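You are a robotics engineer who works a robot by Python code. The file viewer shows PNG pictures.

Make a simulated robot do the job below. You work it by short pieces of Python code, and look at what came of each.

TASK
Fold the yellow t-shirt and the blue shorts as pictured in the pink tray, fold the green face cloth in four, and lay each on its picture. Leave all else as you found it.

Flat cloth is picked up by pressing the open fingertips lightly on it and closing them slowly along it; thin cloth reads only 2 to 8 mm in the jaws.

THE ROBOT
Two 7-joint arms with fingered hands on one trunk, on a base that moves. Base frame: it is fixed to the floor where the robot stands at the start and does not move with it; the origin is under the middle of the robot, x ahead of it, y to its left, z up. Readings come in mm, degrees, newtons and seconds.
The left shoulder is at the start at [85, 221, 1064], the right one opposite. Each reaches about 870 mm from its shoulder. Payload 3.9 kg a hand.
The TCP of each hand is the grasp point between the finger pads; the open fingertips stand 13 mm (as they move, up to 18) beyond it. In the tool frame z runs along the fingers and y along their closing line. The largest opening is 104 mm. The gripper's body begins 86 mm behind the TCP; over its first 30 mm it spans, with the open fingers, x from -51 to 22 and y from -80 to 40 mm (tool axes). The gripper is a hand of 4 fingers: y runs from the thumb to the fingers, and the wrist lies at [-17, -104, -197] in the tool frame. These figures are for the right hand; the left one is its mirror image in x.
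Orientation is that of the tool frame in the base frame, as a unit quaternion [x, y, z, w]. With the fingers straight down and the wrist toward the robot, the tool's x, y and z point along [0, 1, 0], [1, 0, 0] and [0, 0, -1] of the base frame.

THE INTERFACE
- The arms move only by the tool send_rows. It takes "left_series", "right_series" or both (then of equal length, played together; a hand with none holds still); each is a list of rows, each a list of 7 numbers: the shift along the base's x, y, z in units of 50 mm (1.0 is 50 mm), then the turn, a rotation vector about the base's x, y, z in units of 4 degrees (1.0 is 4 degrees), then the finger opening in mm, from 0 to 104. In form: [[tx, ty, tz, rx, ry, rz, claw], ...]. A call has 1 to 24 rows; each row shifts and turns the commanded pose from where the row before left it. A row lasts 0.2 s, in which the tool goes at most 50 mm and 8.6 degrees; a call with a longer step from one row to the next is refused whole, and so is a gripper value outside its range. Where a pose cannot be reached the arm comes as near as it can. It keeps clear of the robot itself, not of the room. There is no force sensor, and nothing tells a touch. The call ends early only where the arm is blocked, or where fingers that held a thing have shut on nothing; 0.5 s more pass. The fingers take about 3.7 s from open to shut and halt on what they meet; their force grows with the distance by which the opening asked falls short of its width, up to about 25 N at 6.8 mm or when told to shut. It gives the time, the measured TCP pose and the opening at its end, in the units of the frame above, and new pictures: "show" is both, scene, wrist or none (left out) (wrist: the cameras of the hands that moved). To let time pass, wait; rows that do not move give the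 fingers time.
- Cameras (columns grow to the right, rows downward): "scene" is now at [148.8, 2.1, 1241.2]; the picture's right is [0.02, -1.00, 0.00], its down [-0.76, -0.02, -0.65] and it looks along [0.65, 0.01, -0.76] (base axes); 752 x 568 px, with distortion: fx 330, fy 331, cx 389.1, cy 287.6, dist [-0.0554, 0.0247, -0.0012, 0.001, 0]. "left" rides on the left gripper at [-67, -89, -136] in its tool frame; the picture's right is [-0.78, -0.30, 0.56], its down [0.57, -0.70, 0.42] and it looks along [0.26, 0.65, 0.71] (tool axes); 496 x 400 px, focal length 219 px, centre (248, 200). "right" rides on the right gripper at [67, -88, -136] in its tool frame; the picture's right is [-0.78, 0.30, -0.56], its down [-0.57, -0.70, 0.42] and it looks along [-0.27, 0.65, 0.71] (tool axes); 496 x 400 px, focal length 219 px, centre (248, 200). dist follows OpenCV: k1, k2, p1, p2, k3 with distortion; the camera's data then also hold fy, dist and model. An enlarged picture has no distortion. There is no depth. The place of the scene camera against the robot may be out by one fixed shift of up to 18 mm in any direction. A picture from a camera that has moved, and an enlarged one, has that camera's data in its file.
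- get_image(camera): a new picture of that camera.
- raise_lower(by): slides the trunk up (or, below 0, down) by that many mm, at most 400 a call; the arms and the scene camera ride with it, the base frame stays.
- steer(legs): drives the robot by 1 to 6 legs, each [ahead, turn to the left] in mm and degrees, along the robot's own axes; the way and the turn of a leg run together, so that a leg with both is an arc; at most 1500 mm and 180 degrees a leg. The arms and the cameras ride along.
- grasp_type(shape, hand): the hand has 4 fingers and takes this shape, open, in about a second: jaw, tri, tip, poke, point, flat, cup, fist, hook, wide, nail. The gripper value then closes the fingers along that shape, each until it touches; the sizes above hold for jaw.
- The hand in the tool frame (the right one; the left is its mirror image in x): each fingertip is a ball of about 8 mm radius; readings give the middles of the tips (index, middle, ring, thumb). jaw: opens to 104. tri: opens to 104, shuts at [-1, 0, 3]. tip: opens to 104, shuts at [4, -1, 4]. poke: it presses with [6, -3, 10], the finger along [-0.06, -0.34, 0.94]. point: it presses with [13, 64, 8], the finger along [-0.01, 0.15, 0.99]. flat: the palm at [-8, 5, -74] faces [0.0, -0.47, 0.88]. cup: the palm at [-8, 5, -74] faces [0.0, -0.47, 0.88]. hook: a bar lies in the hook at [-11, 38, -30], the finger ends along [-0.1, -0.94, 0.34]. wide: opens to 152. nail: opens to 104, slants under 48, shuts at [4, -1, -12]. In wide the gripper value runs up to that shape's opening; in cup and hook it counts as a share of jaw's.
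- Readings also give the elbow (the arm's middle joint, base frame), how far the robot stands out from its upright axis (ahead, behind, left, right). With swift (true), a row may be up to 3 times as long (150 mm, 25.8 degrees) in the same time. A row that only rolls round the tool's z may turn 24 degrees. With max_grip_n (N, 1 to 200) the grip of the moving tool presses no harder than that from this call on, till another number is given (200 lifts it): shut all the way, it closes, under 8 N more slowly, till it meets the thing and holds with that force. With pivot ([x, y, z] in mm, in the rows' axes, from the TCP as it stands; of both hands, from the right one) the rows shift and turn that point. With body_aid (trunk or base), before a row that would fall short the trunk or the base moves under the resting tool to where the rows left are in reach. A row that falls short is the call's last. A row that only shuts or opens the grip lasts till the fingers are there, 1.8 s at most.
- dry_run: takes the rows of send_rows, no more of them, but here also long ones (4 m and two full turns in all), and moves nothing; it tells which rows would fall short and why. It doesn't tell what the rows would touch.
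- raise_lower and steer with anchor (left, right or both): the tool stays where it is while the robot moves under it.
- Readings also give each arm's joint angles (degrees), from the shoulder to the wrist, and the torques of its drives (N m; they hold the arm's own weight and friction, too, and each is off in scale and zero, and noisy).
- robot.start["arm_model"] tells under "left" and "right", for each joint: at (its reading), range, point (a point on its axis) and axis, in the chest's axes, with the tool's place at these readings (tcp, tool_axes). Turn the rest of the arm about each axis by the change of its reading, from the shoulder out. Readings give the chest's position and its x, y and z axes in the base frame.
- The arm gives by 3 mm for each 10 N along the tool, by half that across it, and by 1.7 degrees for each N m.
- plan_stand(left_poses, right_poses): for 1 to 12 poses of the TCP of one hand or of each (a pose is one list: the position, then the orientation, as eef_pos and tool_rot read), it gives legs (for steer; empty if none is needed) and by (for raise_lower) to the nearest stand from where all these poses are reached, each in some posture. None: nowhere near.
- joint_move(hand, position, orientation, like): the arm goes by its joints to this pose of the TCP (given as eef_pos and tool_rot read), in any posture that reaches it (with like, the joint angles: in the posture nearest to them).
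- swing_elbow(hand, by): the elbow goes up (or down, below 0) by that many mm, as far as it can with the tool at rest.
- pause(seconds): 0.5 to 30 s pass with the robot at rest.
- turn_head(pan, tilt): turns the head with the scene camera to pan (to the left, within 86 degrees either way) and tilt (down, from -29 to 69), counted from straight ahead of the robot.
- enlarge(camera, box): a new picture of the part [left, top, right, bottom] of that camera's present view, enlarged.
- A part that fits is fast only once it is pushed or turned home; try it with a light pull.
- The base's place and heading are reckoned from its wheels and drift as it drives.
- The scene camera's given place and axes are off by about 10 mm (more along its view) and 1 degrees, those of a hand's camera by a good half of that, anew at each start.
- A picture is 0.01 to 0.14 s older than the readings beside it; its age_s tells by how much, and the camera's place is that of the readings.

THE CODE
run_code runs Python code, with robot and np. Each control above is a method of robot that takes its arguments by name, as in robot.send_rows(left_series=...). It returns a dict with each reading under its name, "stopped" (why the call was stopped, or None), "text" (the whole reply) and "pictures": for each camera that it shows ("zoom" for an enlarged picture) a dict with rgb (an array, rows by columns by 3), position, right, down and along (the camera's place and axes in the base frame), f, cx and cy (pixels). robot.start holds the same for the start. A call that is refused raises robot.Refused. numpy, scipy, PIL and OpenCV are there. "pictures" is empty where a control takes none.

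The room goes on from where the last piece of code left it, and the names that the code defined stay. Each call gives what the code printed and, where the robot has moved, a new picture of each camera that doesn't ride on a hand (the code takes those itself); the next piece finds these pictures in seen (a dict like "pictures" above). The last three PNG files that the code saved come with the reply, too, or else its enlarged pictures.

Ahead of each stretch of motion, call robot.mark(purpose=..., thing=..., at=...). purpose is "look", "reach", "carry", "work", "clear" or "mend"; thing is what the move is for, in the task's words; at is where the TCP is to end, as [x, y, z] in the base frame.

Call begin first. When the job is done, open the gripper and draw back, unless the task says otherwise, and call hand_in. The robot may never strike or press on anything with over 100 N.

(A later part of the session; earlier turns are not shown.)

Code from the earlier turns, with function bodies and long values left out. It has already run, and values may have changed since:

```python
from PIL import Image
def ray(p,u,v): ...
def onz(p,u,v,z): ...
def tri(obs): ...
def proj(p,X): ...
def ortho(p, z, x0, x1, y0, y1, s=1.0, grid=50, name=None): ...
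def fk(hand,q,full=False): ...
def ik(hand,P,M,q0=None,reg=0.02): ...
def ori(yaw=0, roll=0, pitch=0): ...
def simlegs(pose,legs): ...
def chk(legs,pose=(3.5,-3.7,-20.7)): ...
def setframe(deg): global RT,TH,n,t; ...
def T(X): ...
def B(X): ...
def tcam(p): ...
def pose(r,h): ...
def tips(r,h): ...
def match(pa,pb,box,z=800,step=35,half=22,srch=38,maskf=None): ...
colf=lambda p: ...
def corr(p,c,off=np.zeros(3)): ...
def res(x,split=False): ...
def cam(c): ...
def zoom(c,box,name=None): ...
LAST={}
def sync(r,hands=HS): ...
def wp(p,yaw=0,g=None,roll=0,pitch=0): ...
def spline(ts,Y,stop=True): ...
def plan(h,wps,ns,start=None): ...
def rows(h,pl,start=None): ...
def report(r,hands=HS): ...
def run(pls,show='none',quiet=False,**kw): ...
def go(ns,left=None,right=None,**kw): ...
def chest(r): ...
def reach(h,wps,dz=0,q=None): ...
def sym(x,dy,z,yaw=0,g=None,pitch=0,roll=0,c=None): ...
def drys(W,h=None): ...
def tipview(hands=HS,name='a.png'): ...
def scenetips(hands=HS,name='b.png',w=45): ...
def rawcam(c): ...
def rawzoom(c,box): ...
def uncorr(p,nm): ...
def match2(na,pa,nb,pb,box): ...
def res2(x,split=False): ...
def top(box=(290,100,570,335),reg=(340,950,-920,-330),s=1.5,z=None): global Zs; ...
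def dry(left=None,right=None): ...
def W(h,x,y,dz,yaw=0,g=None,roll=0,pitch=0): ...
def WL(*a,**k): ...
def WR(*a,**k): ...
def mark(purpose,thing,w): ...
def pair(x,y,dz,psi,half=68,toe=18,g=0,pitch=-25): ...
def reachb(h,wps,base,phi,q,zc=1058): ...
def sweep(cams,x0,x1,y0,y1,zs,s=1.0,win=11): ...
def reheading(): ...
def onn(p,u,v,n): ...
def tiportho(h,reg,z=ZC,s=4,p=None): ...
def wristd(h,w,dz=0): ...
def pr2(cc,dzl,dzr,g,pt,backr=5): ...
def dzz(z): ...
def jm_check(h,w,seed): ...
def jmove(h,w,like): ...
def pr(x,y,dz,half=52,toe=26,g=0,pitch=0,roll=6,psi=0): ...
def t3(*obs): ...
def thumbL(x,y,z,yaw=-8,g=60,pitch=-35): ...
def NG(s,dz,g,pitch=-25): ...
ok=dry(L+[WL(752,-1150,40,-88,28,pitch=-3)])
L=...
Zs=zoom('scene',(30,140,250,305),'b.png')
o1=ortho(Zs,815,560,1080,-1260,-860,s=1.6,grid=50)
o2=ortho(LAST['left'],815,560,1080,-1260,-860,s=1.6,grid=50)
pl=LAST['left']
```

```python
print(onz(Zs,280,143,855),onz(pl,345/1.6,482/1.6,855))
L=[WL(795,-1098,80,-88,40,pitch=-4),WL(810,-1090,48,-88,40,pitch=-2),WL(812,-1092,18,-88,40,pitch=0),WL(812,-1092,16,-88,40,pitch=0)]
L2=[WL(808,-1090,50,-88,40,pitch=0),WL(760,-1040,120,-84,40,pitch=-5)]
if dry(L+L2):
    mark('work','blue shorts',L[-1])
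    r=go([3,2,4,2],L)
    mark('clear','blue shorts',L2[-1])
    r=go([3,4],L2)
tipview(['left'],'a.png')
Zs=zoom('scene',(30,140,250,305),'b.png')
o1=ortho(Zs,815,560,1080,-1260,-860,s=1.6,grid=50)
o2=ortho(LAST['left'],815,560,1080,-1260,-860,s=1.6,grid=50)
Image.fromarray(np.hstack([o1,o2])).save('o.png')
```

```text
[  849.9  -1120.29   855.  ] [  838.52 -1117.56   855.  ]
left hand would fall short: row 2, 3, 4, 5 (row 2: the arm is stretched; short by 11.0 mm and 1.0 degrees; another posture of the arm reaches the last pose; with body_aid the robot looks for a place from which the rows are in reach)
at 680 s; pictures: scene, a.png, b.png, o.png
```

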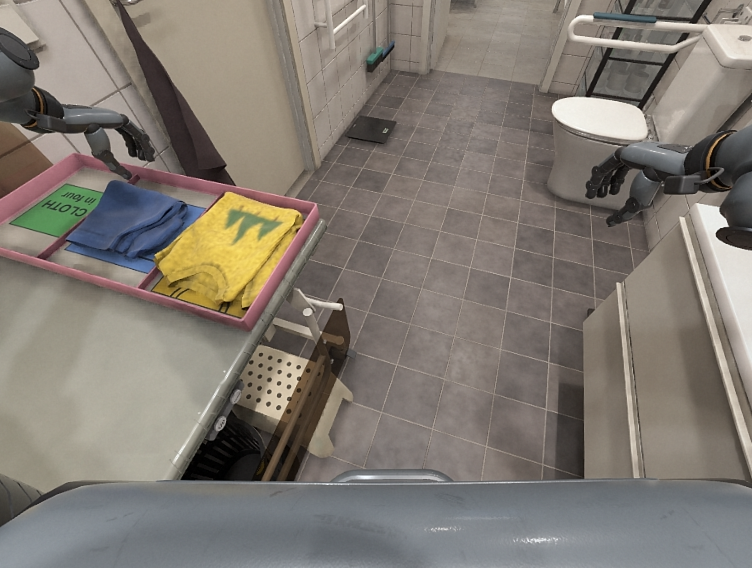

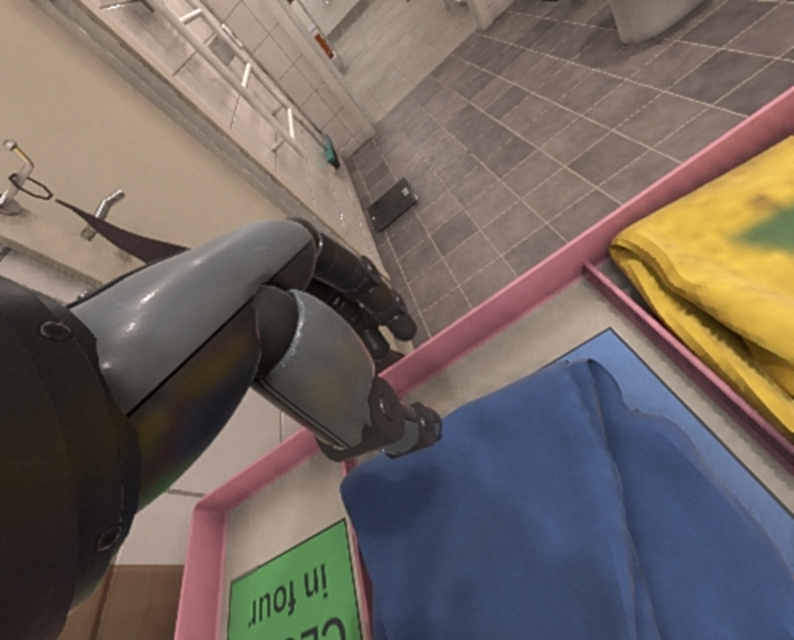

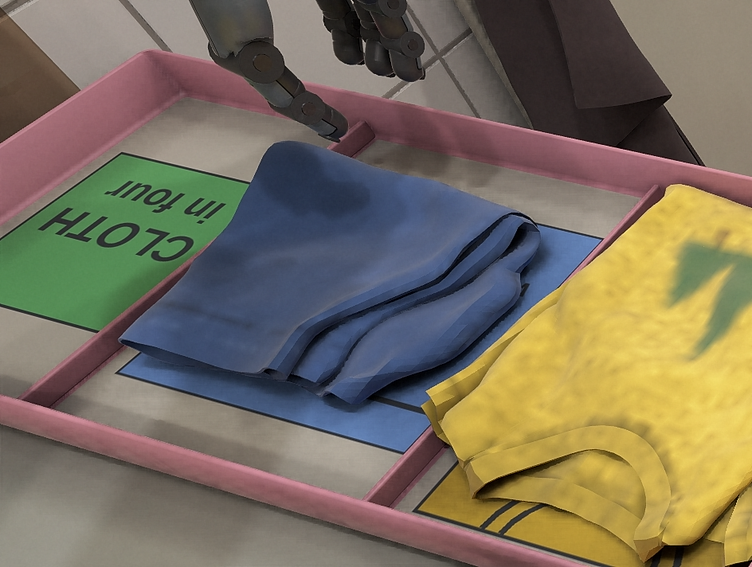

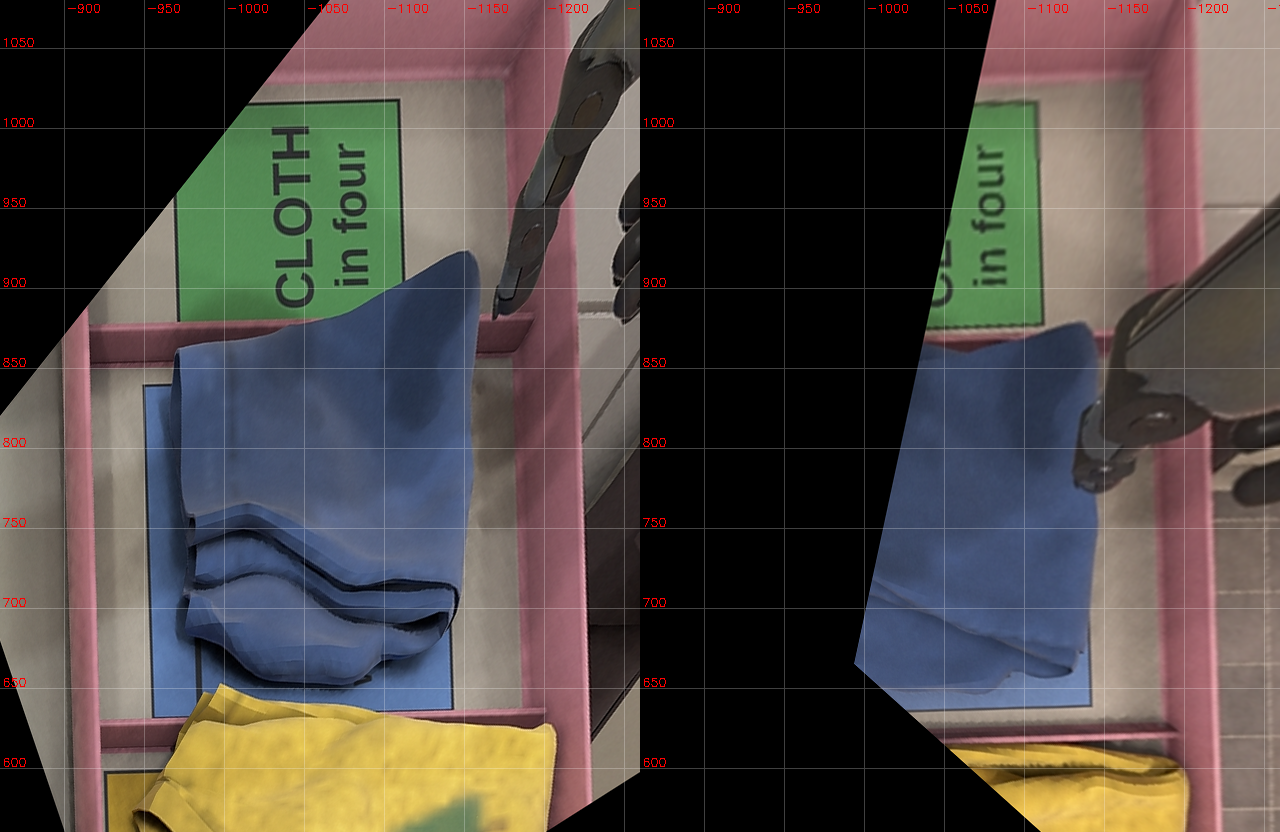

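```python
L=[WL(785,-1102,84,-68,40,pitch=-4),WL(800,-1092,52,-52,40,pitch=-2),WL(802,-1093,18,-52,40,pitch=0),WL(802,-1093,16,-52,40,pitch=0)]
L2=[WL(798,-1090,52,-52,40,pitch=0),WL(750,-1030,120,-56,40,pitch=-5)]
if dry(L+L2):
    mark('work','blue shorts',L[-1])
    r=go([4,4,4,2],L)
    mark('clear','blue shorts',L2[-1])
    r=go([3,4],L2)
tipview(['left'],'a.png')
Zs=zoom('scene',(30,140,250,305),'b.png')
o1=ortho(Zs,815,560,1080,-1260,-860,s=1.6,grid=50)
o2=ortho(LAST['left'],815,560,1080,-1260,-860,s=1.6,grid=50)
Image.fromarray(np.hstack([o1,o2])).save('o.png')
```

```text
every row is in reach
left P [  803.2 -1099.3   834. ] err [-1.1  0.3  2. ] rot [-0.5 -0.1  0.1] gap 37.9 tipz [830.2 829.7 833.1 830.2]
   tips [[-9.7, 28.0, 4.0], [11.4, 27.7, 4.5], [32.3, 28.6, 1.0], [0.5, -29.6, 3.6]] q [87.2, 73.2, -119.9, 61.1, 109.7, -26.3, 22.9] tq [15.17, 6.44, 3.56, -3.43, -1.01, 0.43, -0.03] elbow [ 534. -760. 1159.]
left P [  750.8 -1037.4   935.7] err [-1.5 -0.8 -0.3] rot [-0.2 -0.   0.1] gap 38.1 tipz [933.7 933.7 937.2 929.4]
   tips [[-8.7, 27.0, 4.5], [11.4, 27.7, 4.5], [32.3, 28.6, 1.0], [0.5, -29.6, 3.6]] q [108.2, 101.8, -125.6, 96.6, 81.2, -32.3, 38.6] tq [11.4, -2.12, 6.93, -2.77, -1.1, 0.51, -0.11] elbow [ 538. -622. 1206.]
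at 685 s; pictures: scene, a.png, b.png, o.png
```

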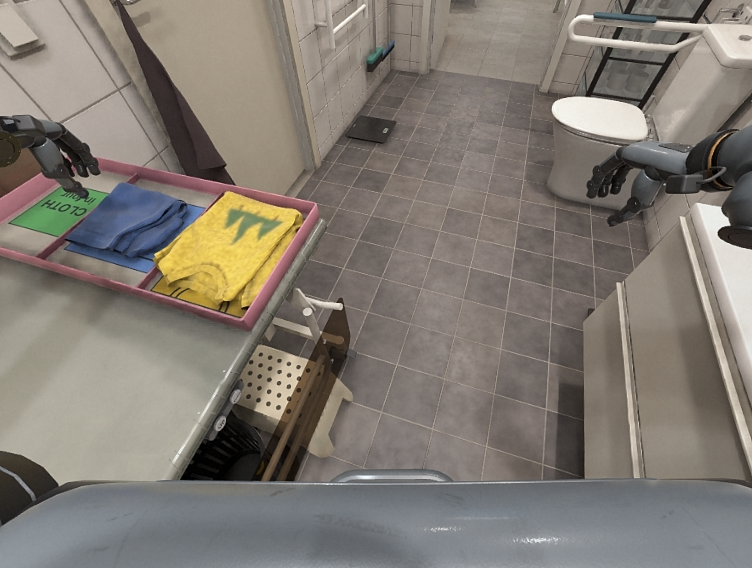

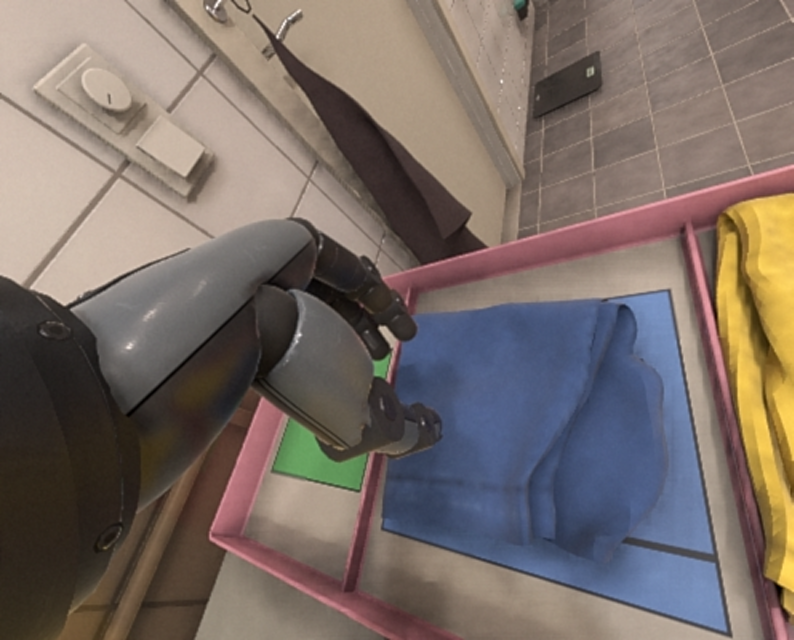

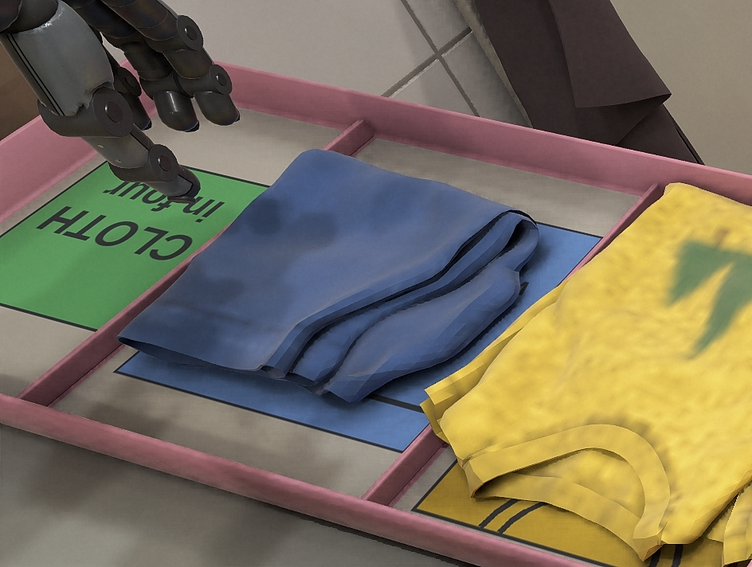

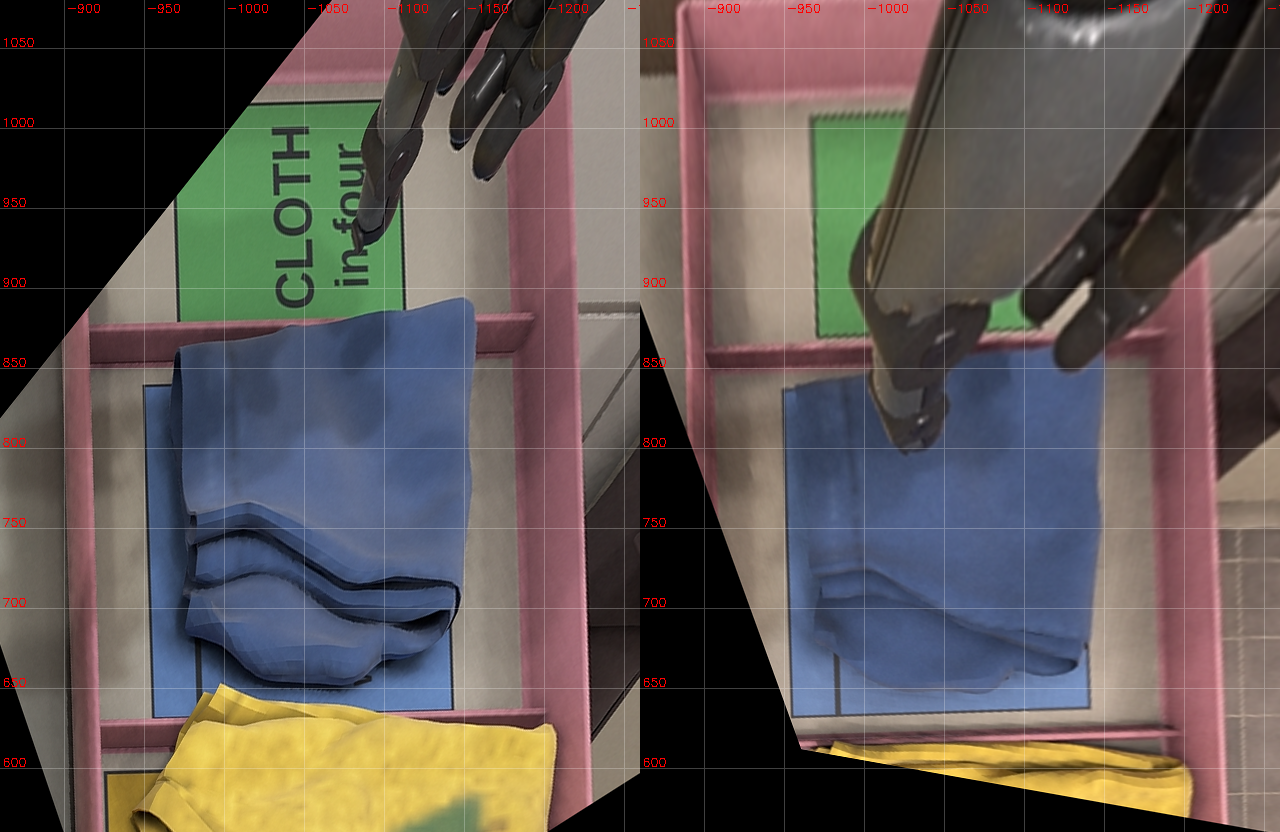

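```python
c_,A_=chest(LAST['r']);phi=np.degrees(np.arctan2(A_[1,0],A_[0,0]))
def rel(x,y):
    a=np.radians(phi);return c_[:2]+np.array([x*np.cos(a)-y*np.sin(a),x*np.sin(a)+y*np.cos(a)])
wl=WL(*rel(540,270),135,phi-25,40,pitch=-5);wr=WR(*rel(560,10),135,phi+25,40,pitch=-5)
print(wl[0],wr[0])
ql=jm_check('left',wl,[50,55,-55,115,45,-60,60]);qr=jm_check('right',wr,[62,38,-65,110,40,-65,70])
dry([wl],[wr]);reach('left',[wl]);reach('right',[wr])
```

```text
[  464.08 -1074.93   951.  ] [  220.96 -1175.14   946.  ]
left goal [ 47. 102. -47. 129.  83. -41.  26.] 0.0 0.0 elbow [ 546. -609. 1171.]
    [  751. -1037.   937.] z-axis [ 0.05 -0.08 -1.  ]
    [  700. -1060.   932.] z-axis [ 0.02 -0.08 -1.  ]
    [  649. -1075.   931.] z-axis [-0.01 -0.07 -1.  ]
    [  599. -1084.   933.] z-axis [-0.02 -0.07 -1.  ]
    [  552. -1087.   937.] z-axis [-0.03 -0.07 -1.  ]
    [  507. -1084.   944.] z-axis [-0.02 -0.08 -1.  ]
    [  464. -1075.   951.] z-axis [-0.01 -0.09 -1.  ]
right goal [ 66.  51. -61. 121.  48. -73.  60.] 0.0 0.0 elbow [ -220. -1079.  1064.]
    [ -122. -1246.   940.] z-axis [ 0.08 -0.12 -0.99]
    [  -96. -1260.   934.] z-axis [ 0.14 -0.11 -0.99]
    [  -51. -1267.   926.] z-axis [ 0.18 -0.08 -0.98]
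    [    9. -1264.   922.] z-axis [ 0.19 -0.04 -0.98]
    [   79. -1249.   924.] z-axis [ 0.18 -0.02 -0.98]
    [  152. -1219.   932.] z-axis [ 0.13 -0.02 -0.99]
    [  221. -1175.   946.] z-axis [ 0.06 -0.06 -1.  ]
every row is in reach
left [  464. -1075.   951.] q [ 115.  104. -121.  130.   81.  -33.   28.] err 0 0.0 elbow [ 535. -614. 1213.]
right [  221. -1175.   946.] q [ 69.  52. -63. 121.  49. -71.  61.] err 0 0.0 elbow [ -222. -1081.  1078.]
at 685 s; pictures: scene
```

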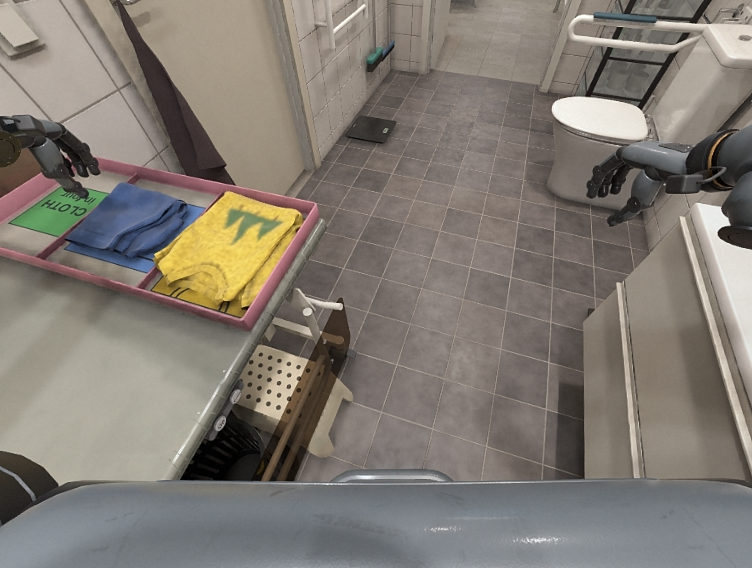

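```python
ql=jm_check('left',wl,[25,70,-25,125,70,-65,25])
mark('reach','green face cloth',WL(605,-40,60,-20))
r=jmove('left',wl,ql)
r=go([12],None,[wr])
```

```text
left goal [ 17.  78.  -8. 127.  72. -63.  21.] 0.0 0.0 elbow [ 551. -620. 1048.]
    [  751. -1037.   937.] z-axis [ 0.05 -0.08 -1.  ]
    [  679. -1080.   926.] z-axis [ 0.05 -0.02 -1.  ]
    [  604. -1108.   914.] z-axis [ 0.04  0.02 -1.  ]
    [  536. -1119.   908.] z-axis [ 0.03  0.02 -1.  ]
    [  485. -1117.   913.] z-axis [ 0.    0.01 -1.  ]
    [  461. -1102.   929.] z-axis [-0.01 -0.03 -1.  ]
    [  464. -1075.   951.] z-axis [-0.01 -0.09 -1.  ]
left P [  464.  -1074.8   950.7] err [0. 0. 0.] rot [0. 0. 0.] gap 38.1 tipz [948.6 948.6 952.1 944.6]
   tips [[-8.7, 27.0, 4.5], [11.4, 27.7, 4.5], [32.3, 28.6, 1.0], [0.5, -29.6, 3.6]] q [16.9, 77.8, -7.8, 126.8, 72.4, -63.7, 20.4] tq [11.22, 11.26, 6.65, 1.05, -1.26, 0.64, -0.12] elbow [ 551. -621. 1046.]
right P [  220.9 -1174.3   946. ] err [-0.1  0.8 -0. ] rot [-0.1  0.2  0.1] gap 38.6 tipz [944.2 944.  948.2 941.2]
   tips [[9.6, 27.1, 4.1], [-10.9, 27.4, 4.4], [-31.8, 28.4, 0.4], [0.6, -27.7, 2.4]] q [60.2, 45.8, -54.0, 120.2, 44.4, -78.2, 55.1] tq [13.57, 5.09, 8.75, 2.57, -1.56, 0.4, 0.17] elbow [ -210. -1074.  1030.]
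at 691 s; pictures: scene
```

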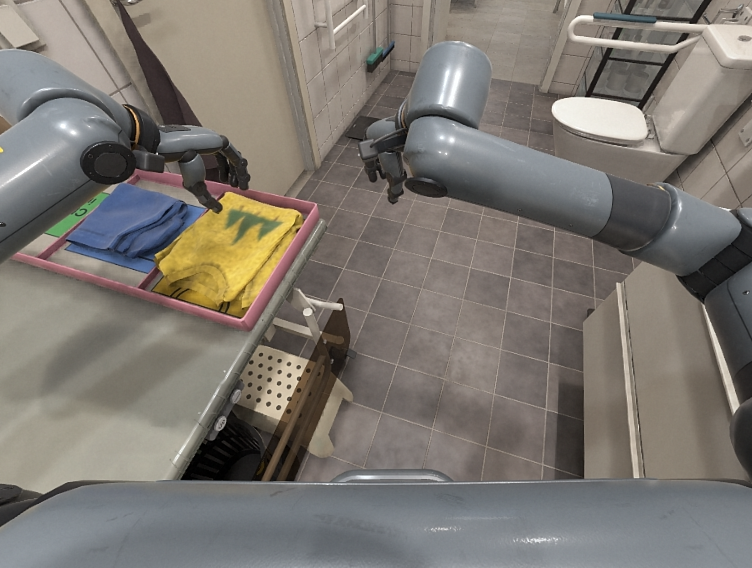

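```python
r=robot.steer(legs=[[-400,-8],[110,79]]);LAST['r']=r;sync(r);reheading()
print(r['stopped'],r['text'][-160:]);report(r)
c,A=chest(r);print(c,np.degrees(np.arctan2(A[1,0],A[0,0])))
top((170,110,450,320),(380,1000,-560,100),1.4,802.5)
tipview(['left','right'],'a.png')
```

```text
None 0]
chest position: [95.2, -297.3, 1097.2]
chest axes: [[0.9648, 0.2631, 0.0001], [-0.2631, 0.9648, -0.0001], [-0.0002, 0.0001, 1.0]]
head pan, tilt: [0.0, 55.1]
left P [559.7 -63.1 951.8] err [0. 0. 0.] rot [0. 0. 0.] gap 38.1 tipz [949.6 949.6 953.1 945.7]
   tips [[-8.7, 27.0, 4.5], [11.4, 27.7, 4.5], [32.3, 28.6, 1.0], [0.5, -29.6, 3.6]] q [17.3, 77.8, -8.2, 126.8, 72.4, -63.8, 20.5] tq [10.75, 12.13, 6.58, 0.75, -1.45, 0.69, -0.12] elbow [ 168.  182. 1047.]
right P [ 564.4 -325.2  946.7] err [0. 0. 0.] rot [0. 0. 0.] gap 38.6 tipz [944.9 944.7 948.8 941.9]
   tips [[9.6, 27.1, 4.1], [-10.9, 27.4, 4.4], [-31.8, 28.4, 0.4], [0.6, -27.7, 2.4]] q [60.1, 45.9, -53.8, 120.3, 44.4, -78.2, 55.1] tq [13.48, 3.92, 8.39, 2.47, -1.53, 0.32, 0.21] elbow [ 316. -691. 1030.]
[   2.48 -312.16 1097.2 ] -2.0463888029148065
at 697 s; pictures: scene, b.png, o.png, a.png
```

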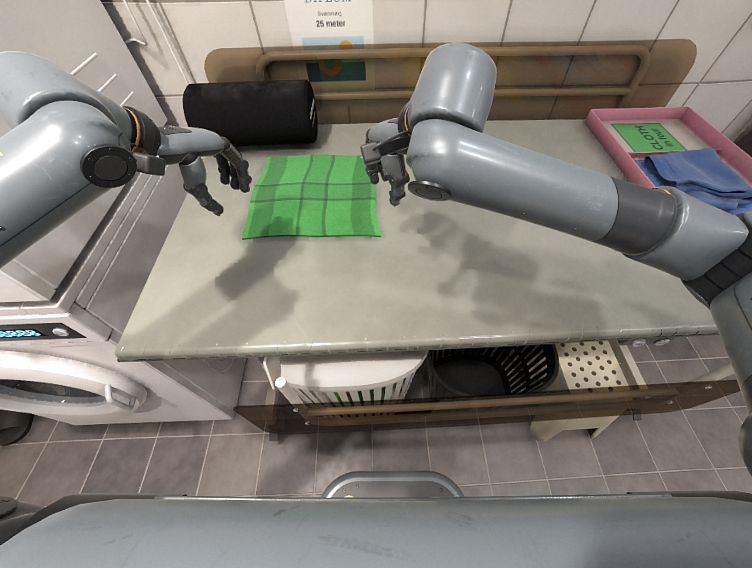

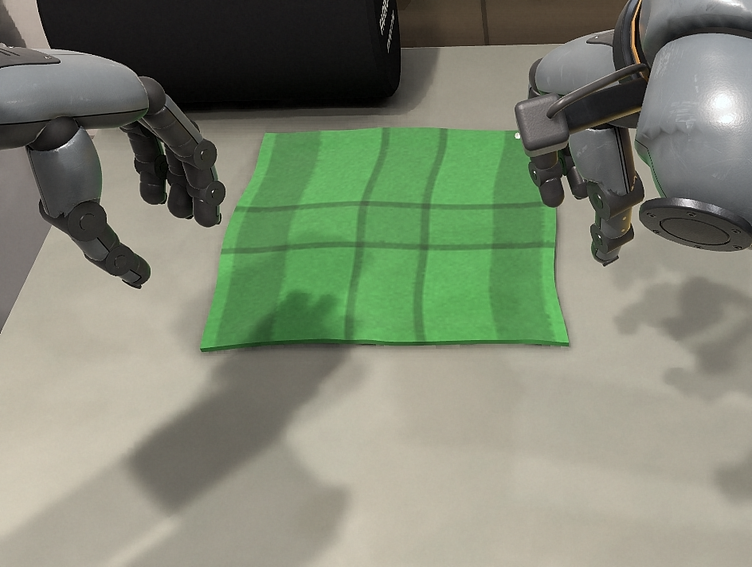

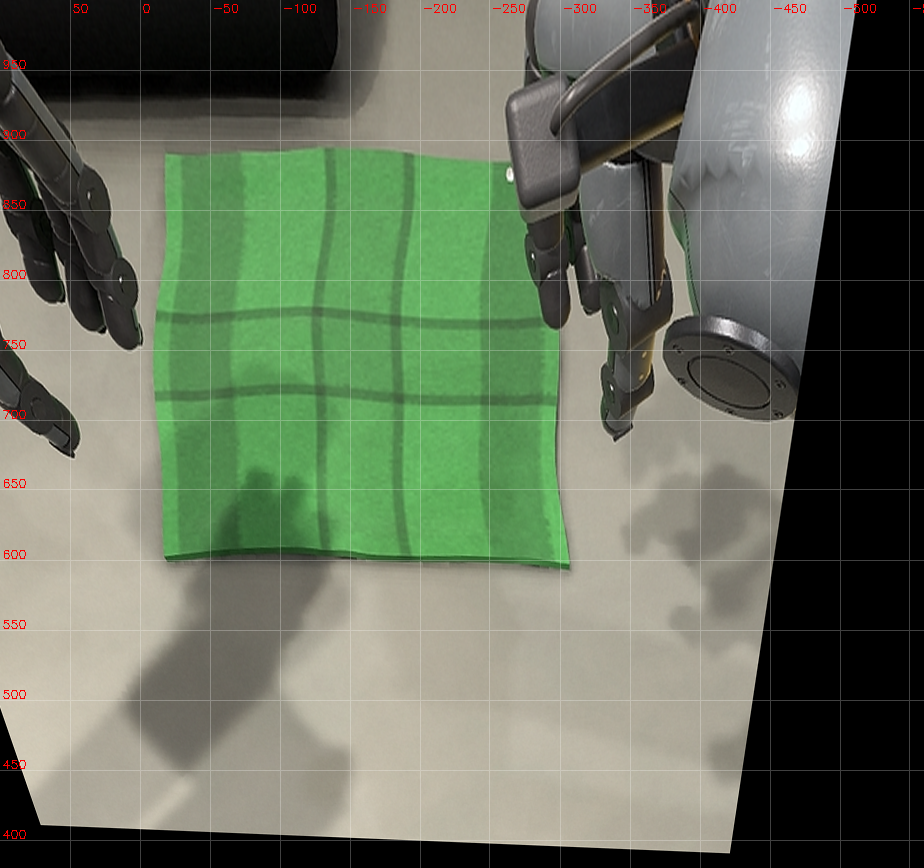

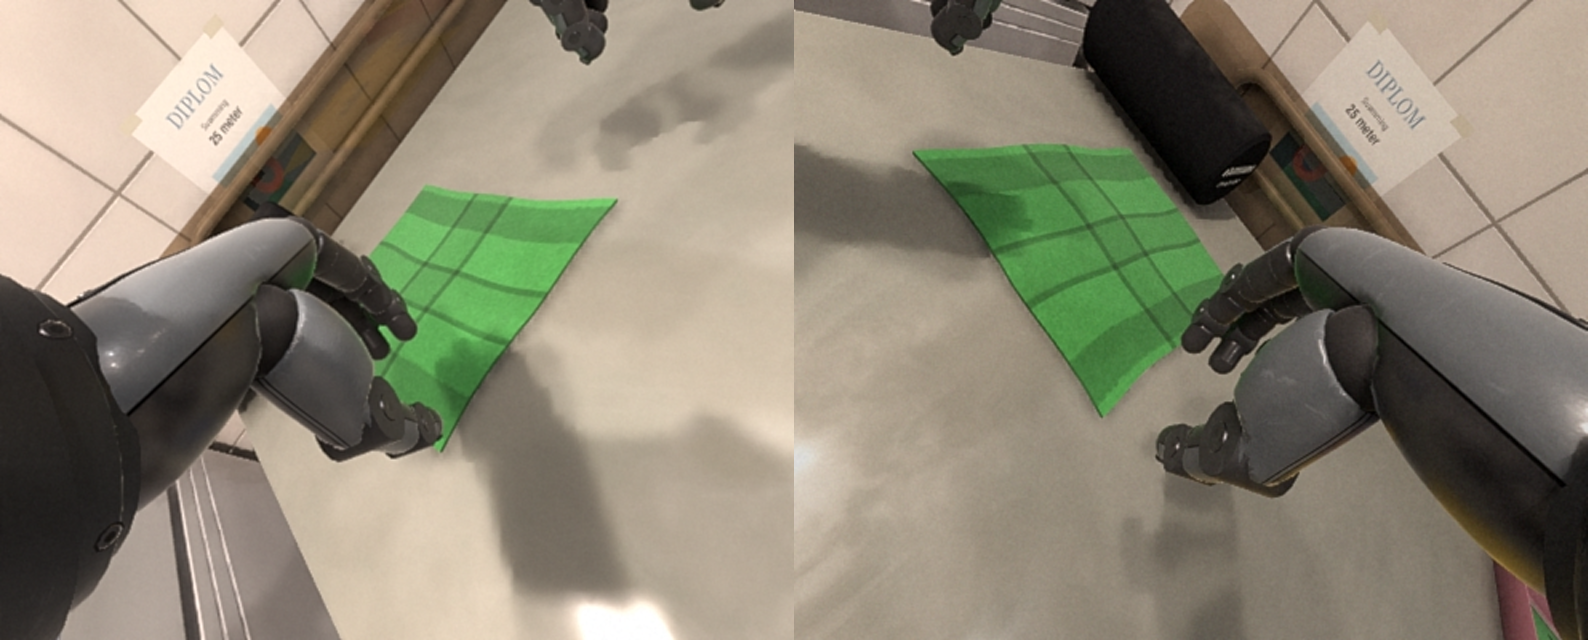

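```python
L=[WL(612,-52,36,-10,34,pitch=-3,roll=-3)];R=[WR(607,-272,36,10,34,pitch=-3,roll=3)]
if dry(L,R):
    mark('reach','green face cloth',L[-1])
    r=go([6],L,R)
tipview(['left','right'],'a.png')
b=tiportho('left',(540,720,-140,40),z=803,s=4)
a=tiportho('right',(540,720,-360,-180),z=803,s=4)
Image.fromarray(np.hstack([b,a])).save('o.png')
```

```text
every row is in reach
left P [619.4 -52.4 851. ] err [ 0.5 -0.1 -1. ] rot [ 0.1 -0.2  0.1] gap 33.5 tipz [849.5 847.5 850.6 846.4]
   tips [[-9.3, 24.8, 3.3], [10.9, 24.9, 4.3], [31.6, 25.5, 0.2], [-0.1, -27.2, 3.1]] q [22.8, 64.9, -25.7, 113.9, 48.8, -61.7, 36.6] tq [12.22, 10.68, 6.48, 3.34, -1.59, 0.73, -0.11] elbow [201. 152. 990.]
right P [ 609.5 -275.   846.1] err [ 0.1 -0.4 -0.9] rot [-0.3  0.   0. ] gap 34.2 tipz [843.7 843.3 845.  842.6]
   tips [[8.3, 25.1, 4.1], [-11.3, 25.4, 3.6], [-32.1, 25.4, 0.9], [0.1, -25.8, 2.2]] q [58.6, 30.2, -63.5, 100.3, 30.4, -75.2, 67.8] tq [15.11, 3.28, 8.46, 4.41, -1.6, 0.2, 0.21] elbow [ 332. -623.  986.]
at 699 s; pictures: scene, a.png, o.png
```

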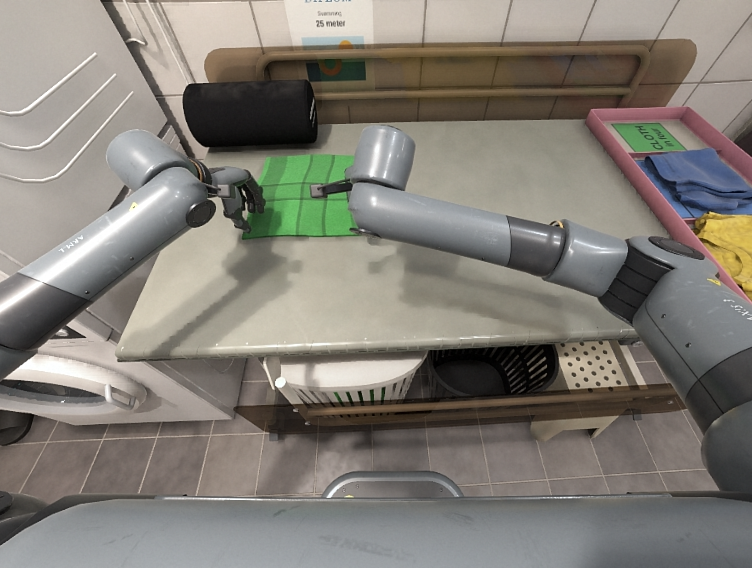

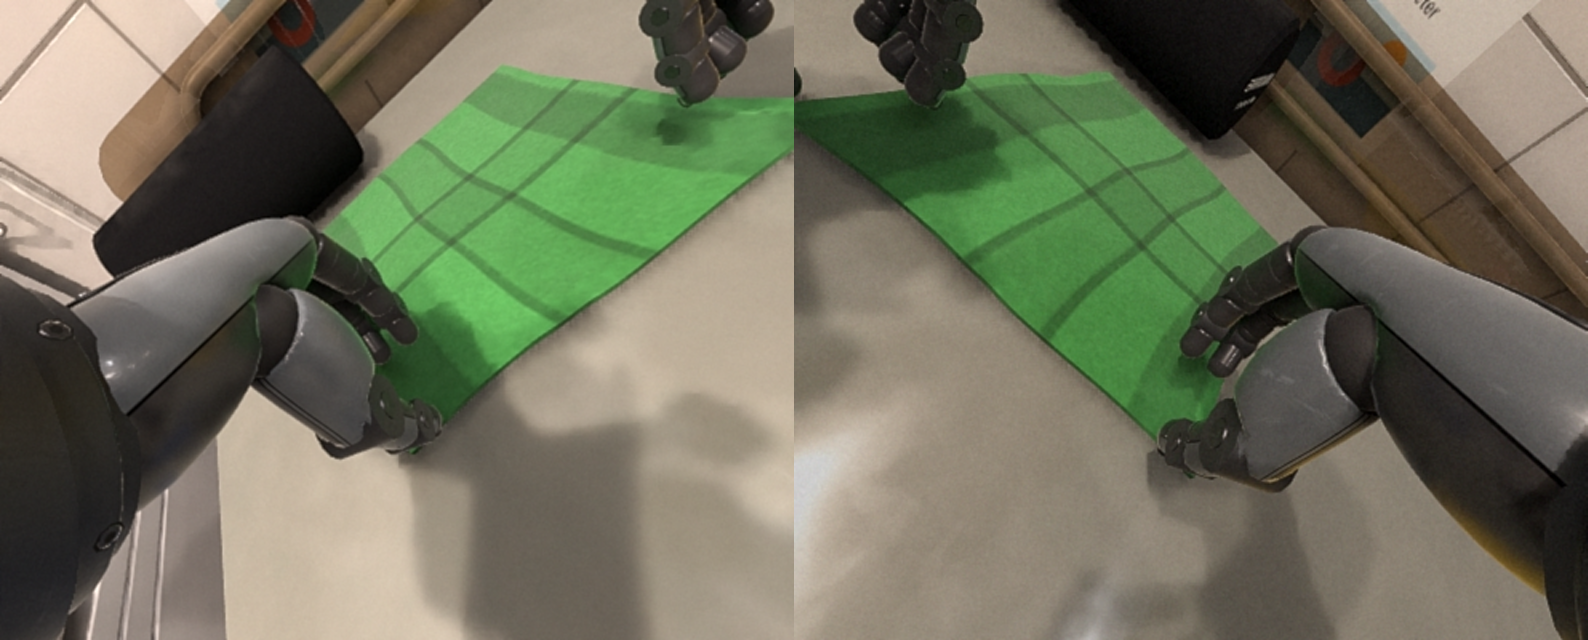

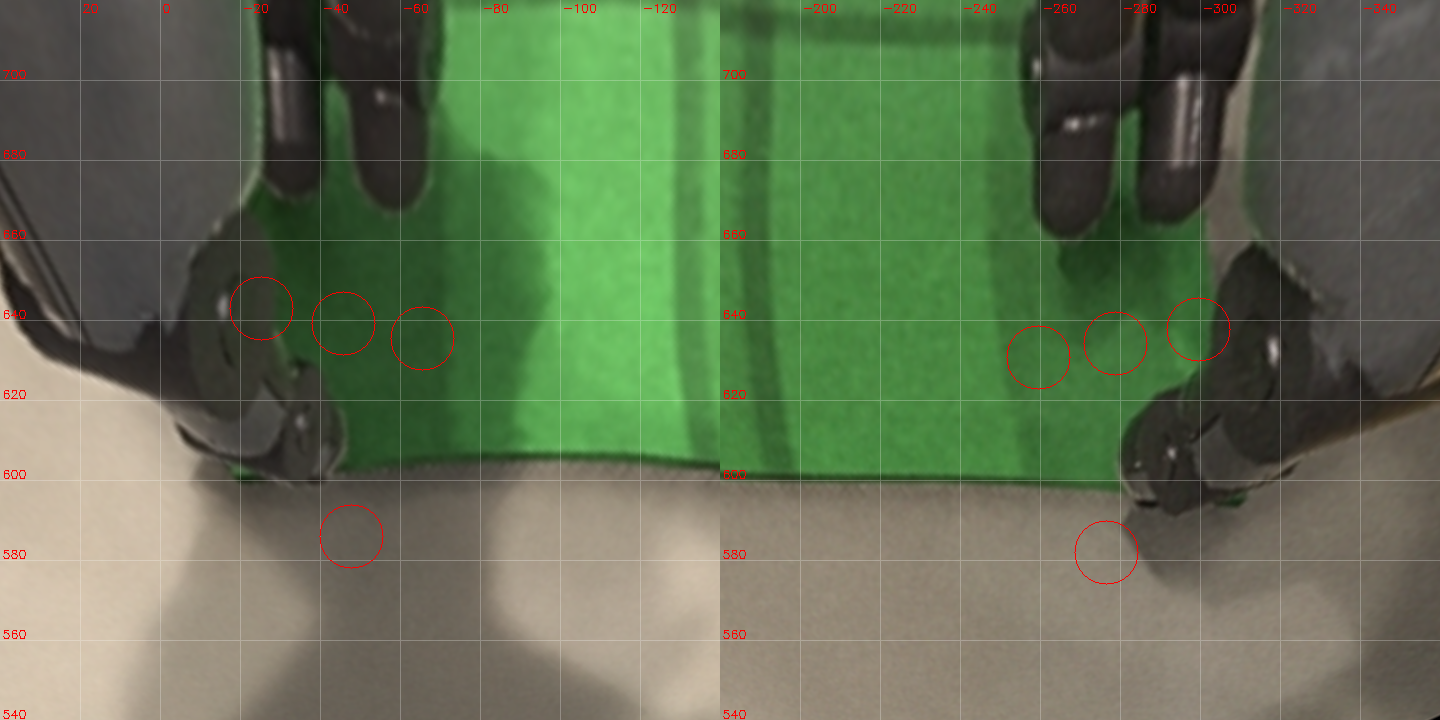

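```python
L=[WL(615,-52,10,-10,34,pitch=-3,roll=-3),WL(615,-52,-1,-10,34,pitch=-3,roll=-3)];R=[WR(610,-272,10,10,34,pitch=-3,roll=3),WR(610,-272,-1.5,10,34,pitch=-3,roll=3)]
r=go([2,3],L,R)
L=[WL(621,-53,-3.5,-10,0,pitch=-2,roll=-3)]*2;R=[WR(616,-271,-4,10,0,pitch=-2,roll=3)]*2
r=go([9,3],L,R)
tipview(['left','right'],'a.png')
top((200,110,420,275),(500,950,-400,60),1.8,802.5)
```

```text
left P [622.4 -52.1 818.3] err [0.4 0.1 3.3] rot [ 0.1 -0.3  0.1] gap 33.3 tipz [816.9 814.9 818.  813.8]
   tips [[-9.3, 24.8, 3.3], [10.9, 24.9, 4.3], [31.6, 25.5, 0.2], [0.5, -25.9, 3.0]] q [21.3, 62.5, -28.2, 111.1, 45.0, -58.1, 36.1] tq [10.89, 9.92, 4.66, 1.94, -0.62, 0.11, -0.16] elbow [199. 146. 976.]
right P [ 612.5 -275.2  810. ] err [ 0.1 -0.6  0.5] rot [-0.2 -0.1  0. ] gap 34.3 tipz [807.6 807.2 808.9 806.5]
   tips [[8.3, 25.1, 4.1], [-11.3, 25.4, 3.6], [-32.1, 25.4, 0.9], [0.1, -25.8, 2.2]] q [56.6, 29.3, -66.6, 97.1, 27.3, -70.7, 69.0] tq [13.9, 2.98, 7.55, 4.47, -1.1, 0.07, 0.15] elbow [ 326. -621.  975.]
left P [629.1 -54.3 818.2] err [ 1.1 -1.1  5.7] rot [ 0.1 -0.9 -0. ] gap 6.2 tipz [815.4 814.8 817.1 817.7]
   tips [[-8.1, 9.6, 3.7], [10.9, 12.1, 3.5], [30.8, 6.0, -0.1], [-0.2, -4.5, 0.3]] q [23.2, 61.5, -29.1, 109.3, 45.6, -58.7, 35.3] tq [8.83, 9.2, 3.62, 1.41, -0.32, -0.5, -0.13] elbow [207. 142. 976.]
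right P [ 618.2 -273.7  809.5] err [-0.2 -0.1  2.5] rot [ 0.  -0.2  0.1] gap 5.9 tipz [807.8 807.1 807.4 811.5]
   tips [[7.0, 8.2, 2.4], [-10.9, 8.4, 2.2], [-29.7, 6.6, 0.8], [0.2, 1.2, -1.9]] q [57.3, 28.4, -66.2, 95.0, 28.9, -70.2, 67.8] tq [13.56, 2.99, 7.03, 3.05, -1.01, -0.06, 0.11] elbow [ 329. -616.  976.]
at 703 s; pictures: scene, a.png, b.png, o.png
```

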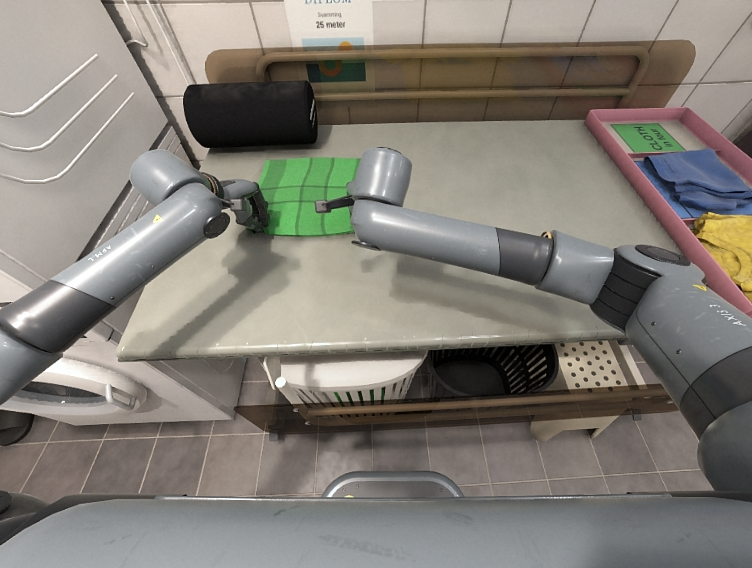

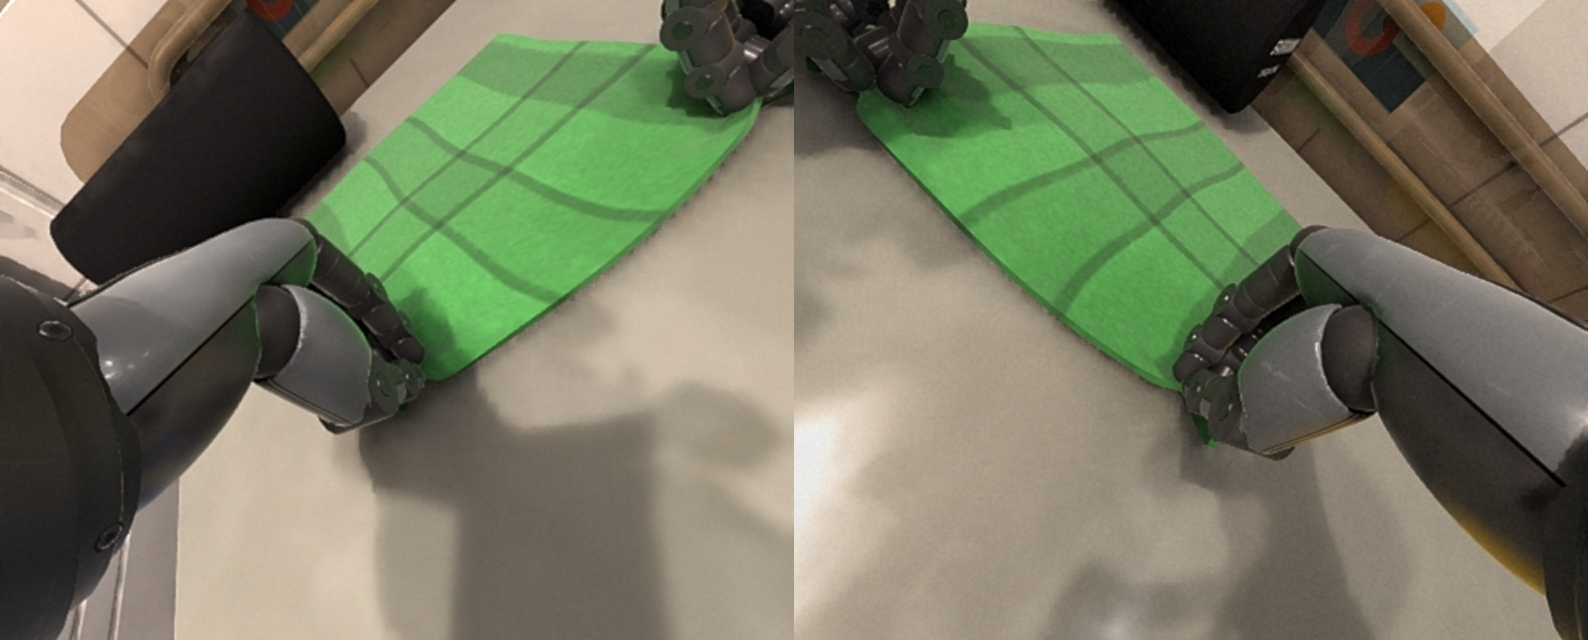

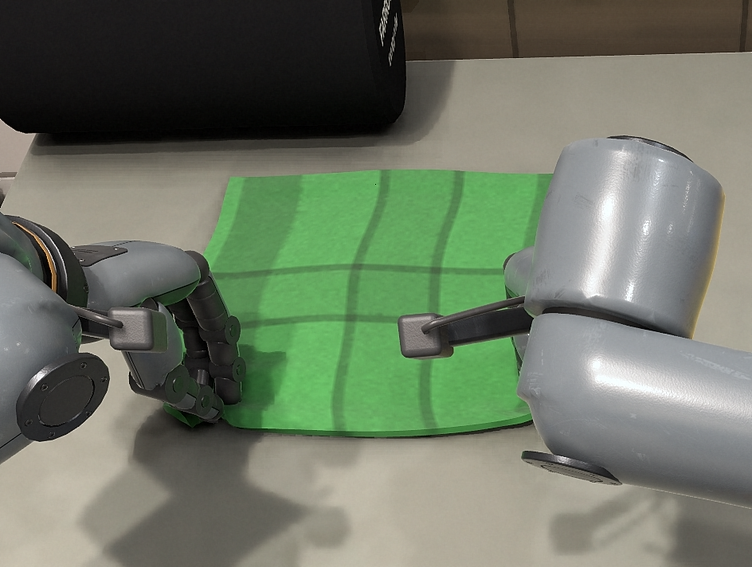

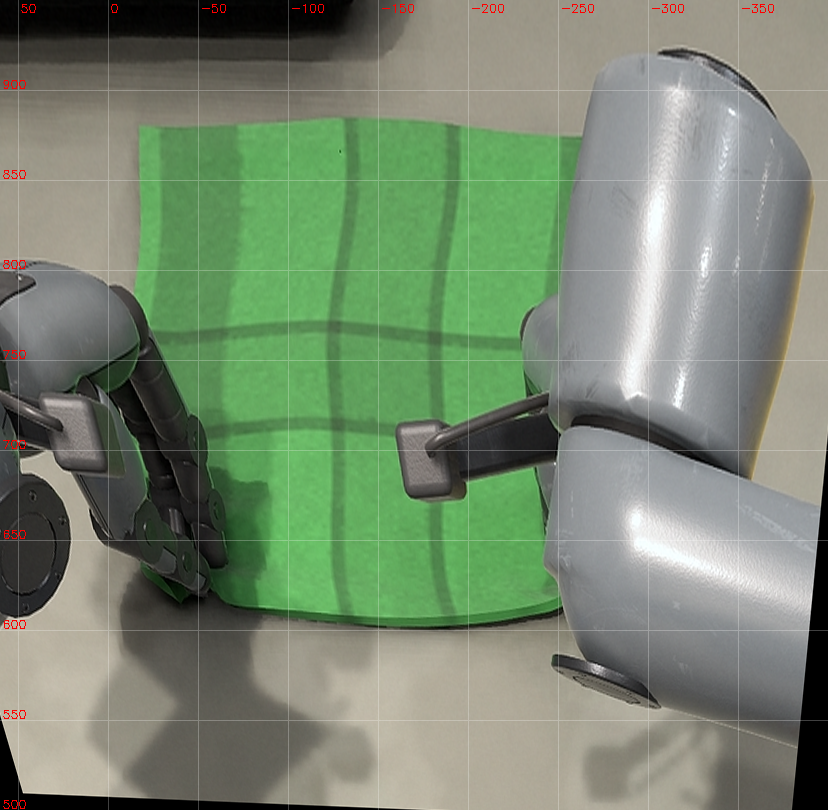

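```python
def two(x,y,dz,g=0,pitch=-2,half=109,toe=10):
    return WL(x+2.5,y+half,dz,-toe,g,pitch=pitch,roll=-3),WR(x-2.5,y-half,dz,toe,g,pitch=pitch,roll=3)
S=[two(612,-166,14),two(585,-200,30)]
L,R=[s[0] for s in S],[s[1] for s in S]
mark('work','green face cloth',two(665,-290,16)[0])
r=go([3,3],L,R)
tipview(['left','right'],'a.png')
top((200,110,460,305),(450,950,-460,60),1.7,802.5)
```

```text
time_s: 704.7
left_eef_pos: [595.0, 89.6, 846.6]
left_tool_rot: [0.66, 0.751, -0.004, 0.03]
left_finger_gap: 0.0
left_shape: jaw
left_fingertips: [[-6.6, 6.5, 4.3], [11.1, 6.2, 2.8], [29.6, 4.2, -0.6], [0.8, -3.9, 2.3]]
left_joint angles: [22.4, 62.8, -28.0, 119.6, 43.9, -65.9, 42.3]
left_joint torques: [12.73, 8.94, 6.41, 2.24, -1.41, 0.66, -0.12]
left_elbow: [148.9, 200.0, 979.0]
right_eef_pos: [651.1, -123.4, 841.1]
right_tool_rot: [0.52, 0.853, 0.03, -0.012]
right_finger_gap: 0.0
right_shape: jaw
right_fingertips: [[6.4, 7.8, 4.4], [-11.3, 5.3, 3.9], [-29.6, 3.7, 1.0], [-0.4, -3.0, 1.0]]
right_joint angles: [54.6, 37.8, -63.0, 109.4, 30.8, -75.4, 68.6]
right_joint torques: [13.71, 2.99, 8.72, 3.71, -1.36, 0.15, 0.11]
right_elbow: [496.1, -539.0, 984.0]
left joints allow a turn about the tool's z of: [210.0, -70.0]
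right joints allow a turn about the tool's z of: [110.0, -170.0]
trunk travel left (down, up): [-550.0, 390.0]
robot x, y, heading: [92.5, -298.1, 15.2]
stands out: [630.0, 240.0, 540.0, 400.0]
chest position: [95.5, -297.3, 1097.4]
chest axes: [[0.9648, 0.263, -0.0002], [-0.263, 0.9648, 0.0], [0.0002, 0.0, 1.0]]
head pan, tilt: [0.0, 55.1]
stopped in row 6 (left hand): the held thing left the tool; the commanded pose is now the measured one
left P [594.7 -91.4 846.6] err [0. 0. 0.] rot [0. 0. 0.] gap 0.0 tipz [842.9 843.5 845.9 844.1]
   tips [[-6.6, 6.5, 4.3], [11.1, 6.2, 2.8], [29.6, 4.2, -0.6], [0.8, -3.9, 2.3]] q [22.4, 62.8, -28.0, 119.6, 43.9, -65.9, 42.3] tq [12.73, 8.94, 6.41, 2.24, -1.41, 0.66, -0.12] elbow [202. 147. 979.]
right P [ 584.9 -311.4  841.1] err [0. 0. 0.] rot [0. 0. 0.] gap 0.0 tipz [837.3 836.8 838.7 840. ]
   tips [[6.4, 7.8, 4.4], [-11.3, 5.3, 3.9], [-29.6, 3.7, 1.0], [-0.4, -3.0, 1.0]] q [54.6, 37.8, -63.0, 109.4, 30.8, -75.4, 68.6] tq [13.71, 2.99, 8.72, 3.71, -1.36, 0.15, 0.11] elbow [ 313. -662.  984.]
STOPPED stopped in row 6 (left hand): the held thing left the tool; the commanded pose is now the measured one
at 705 s; pictures: scene, a.png, b.png, o.png
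```

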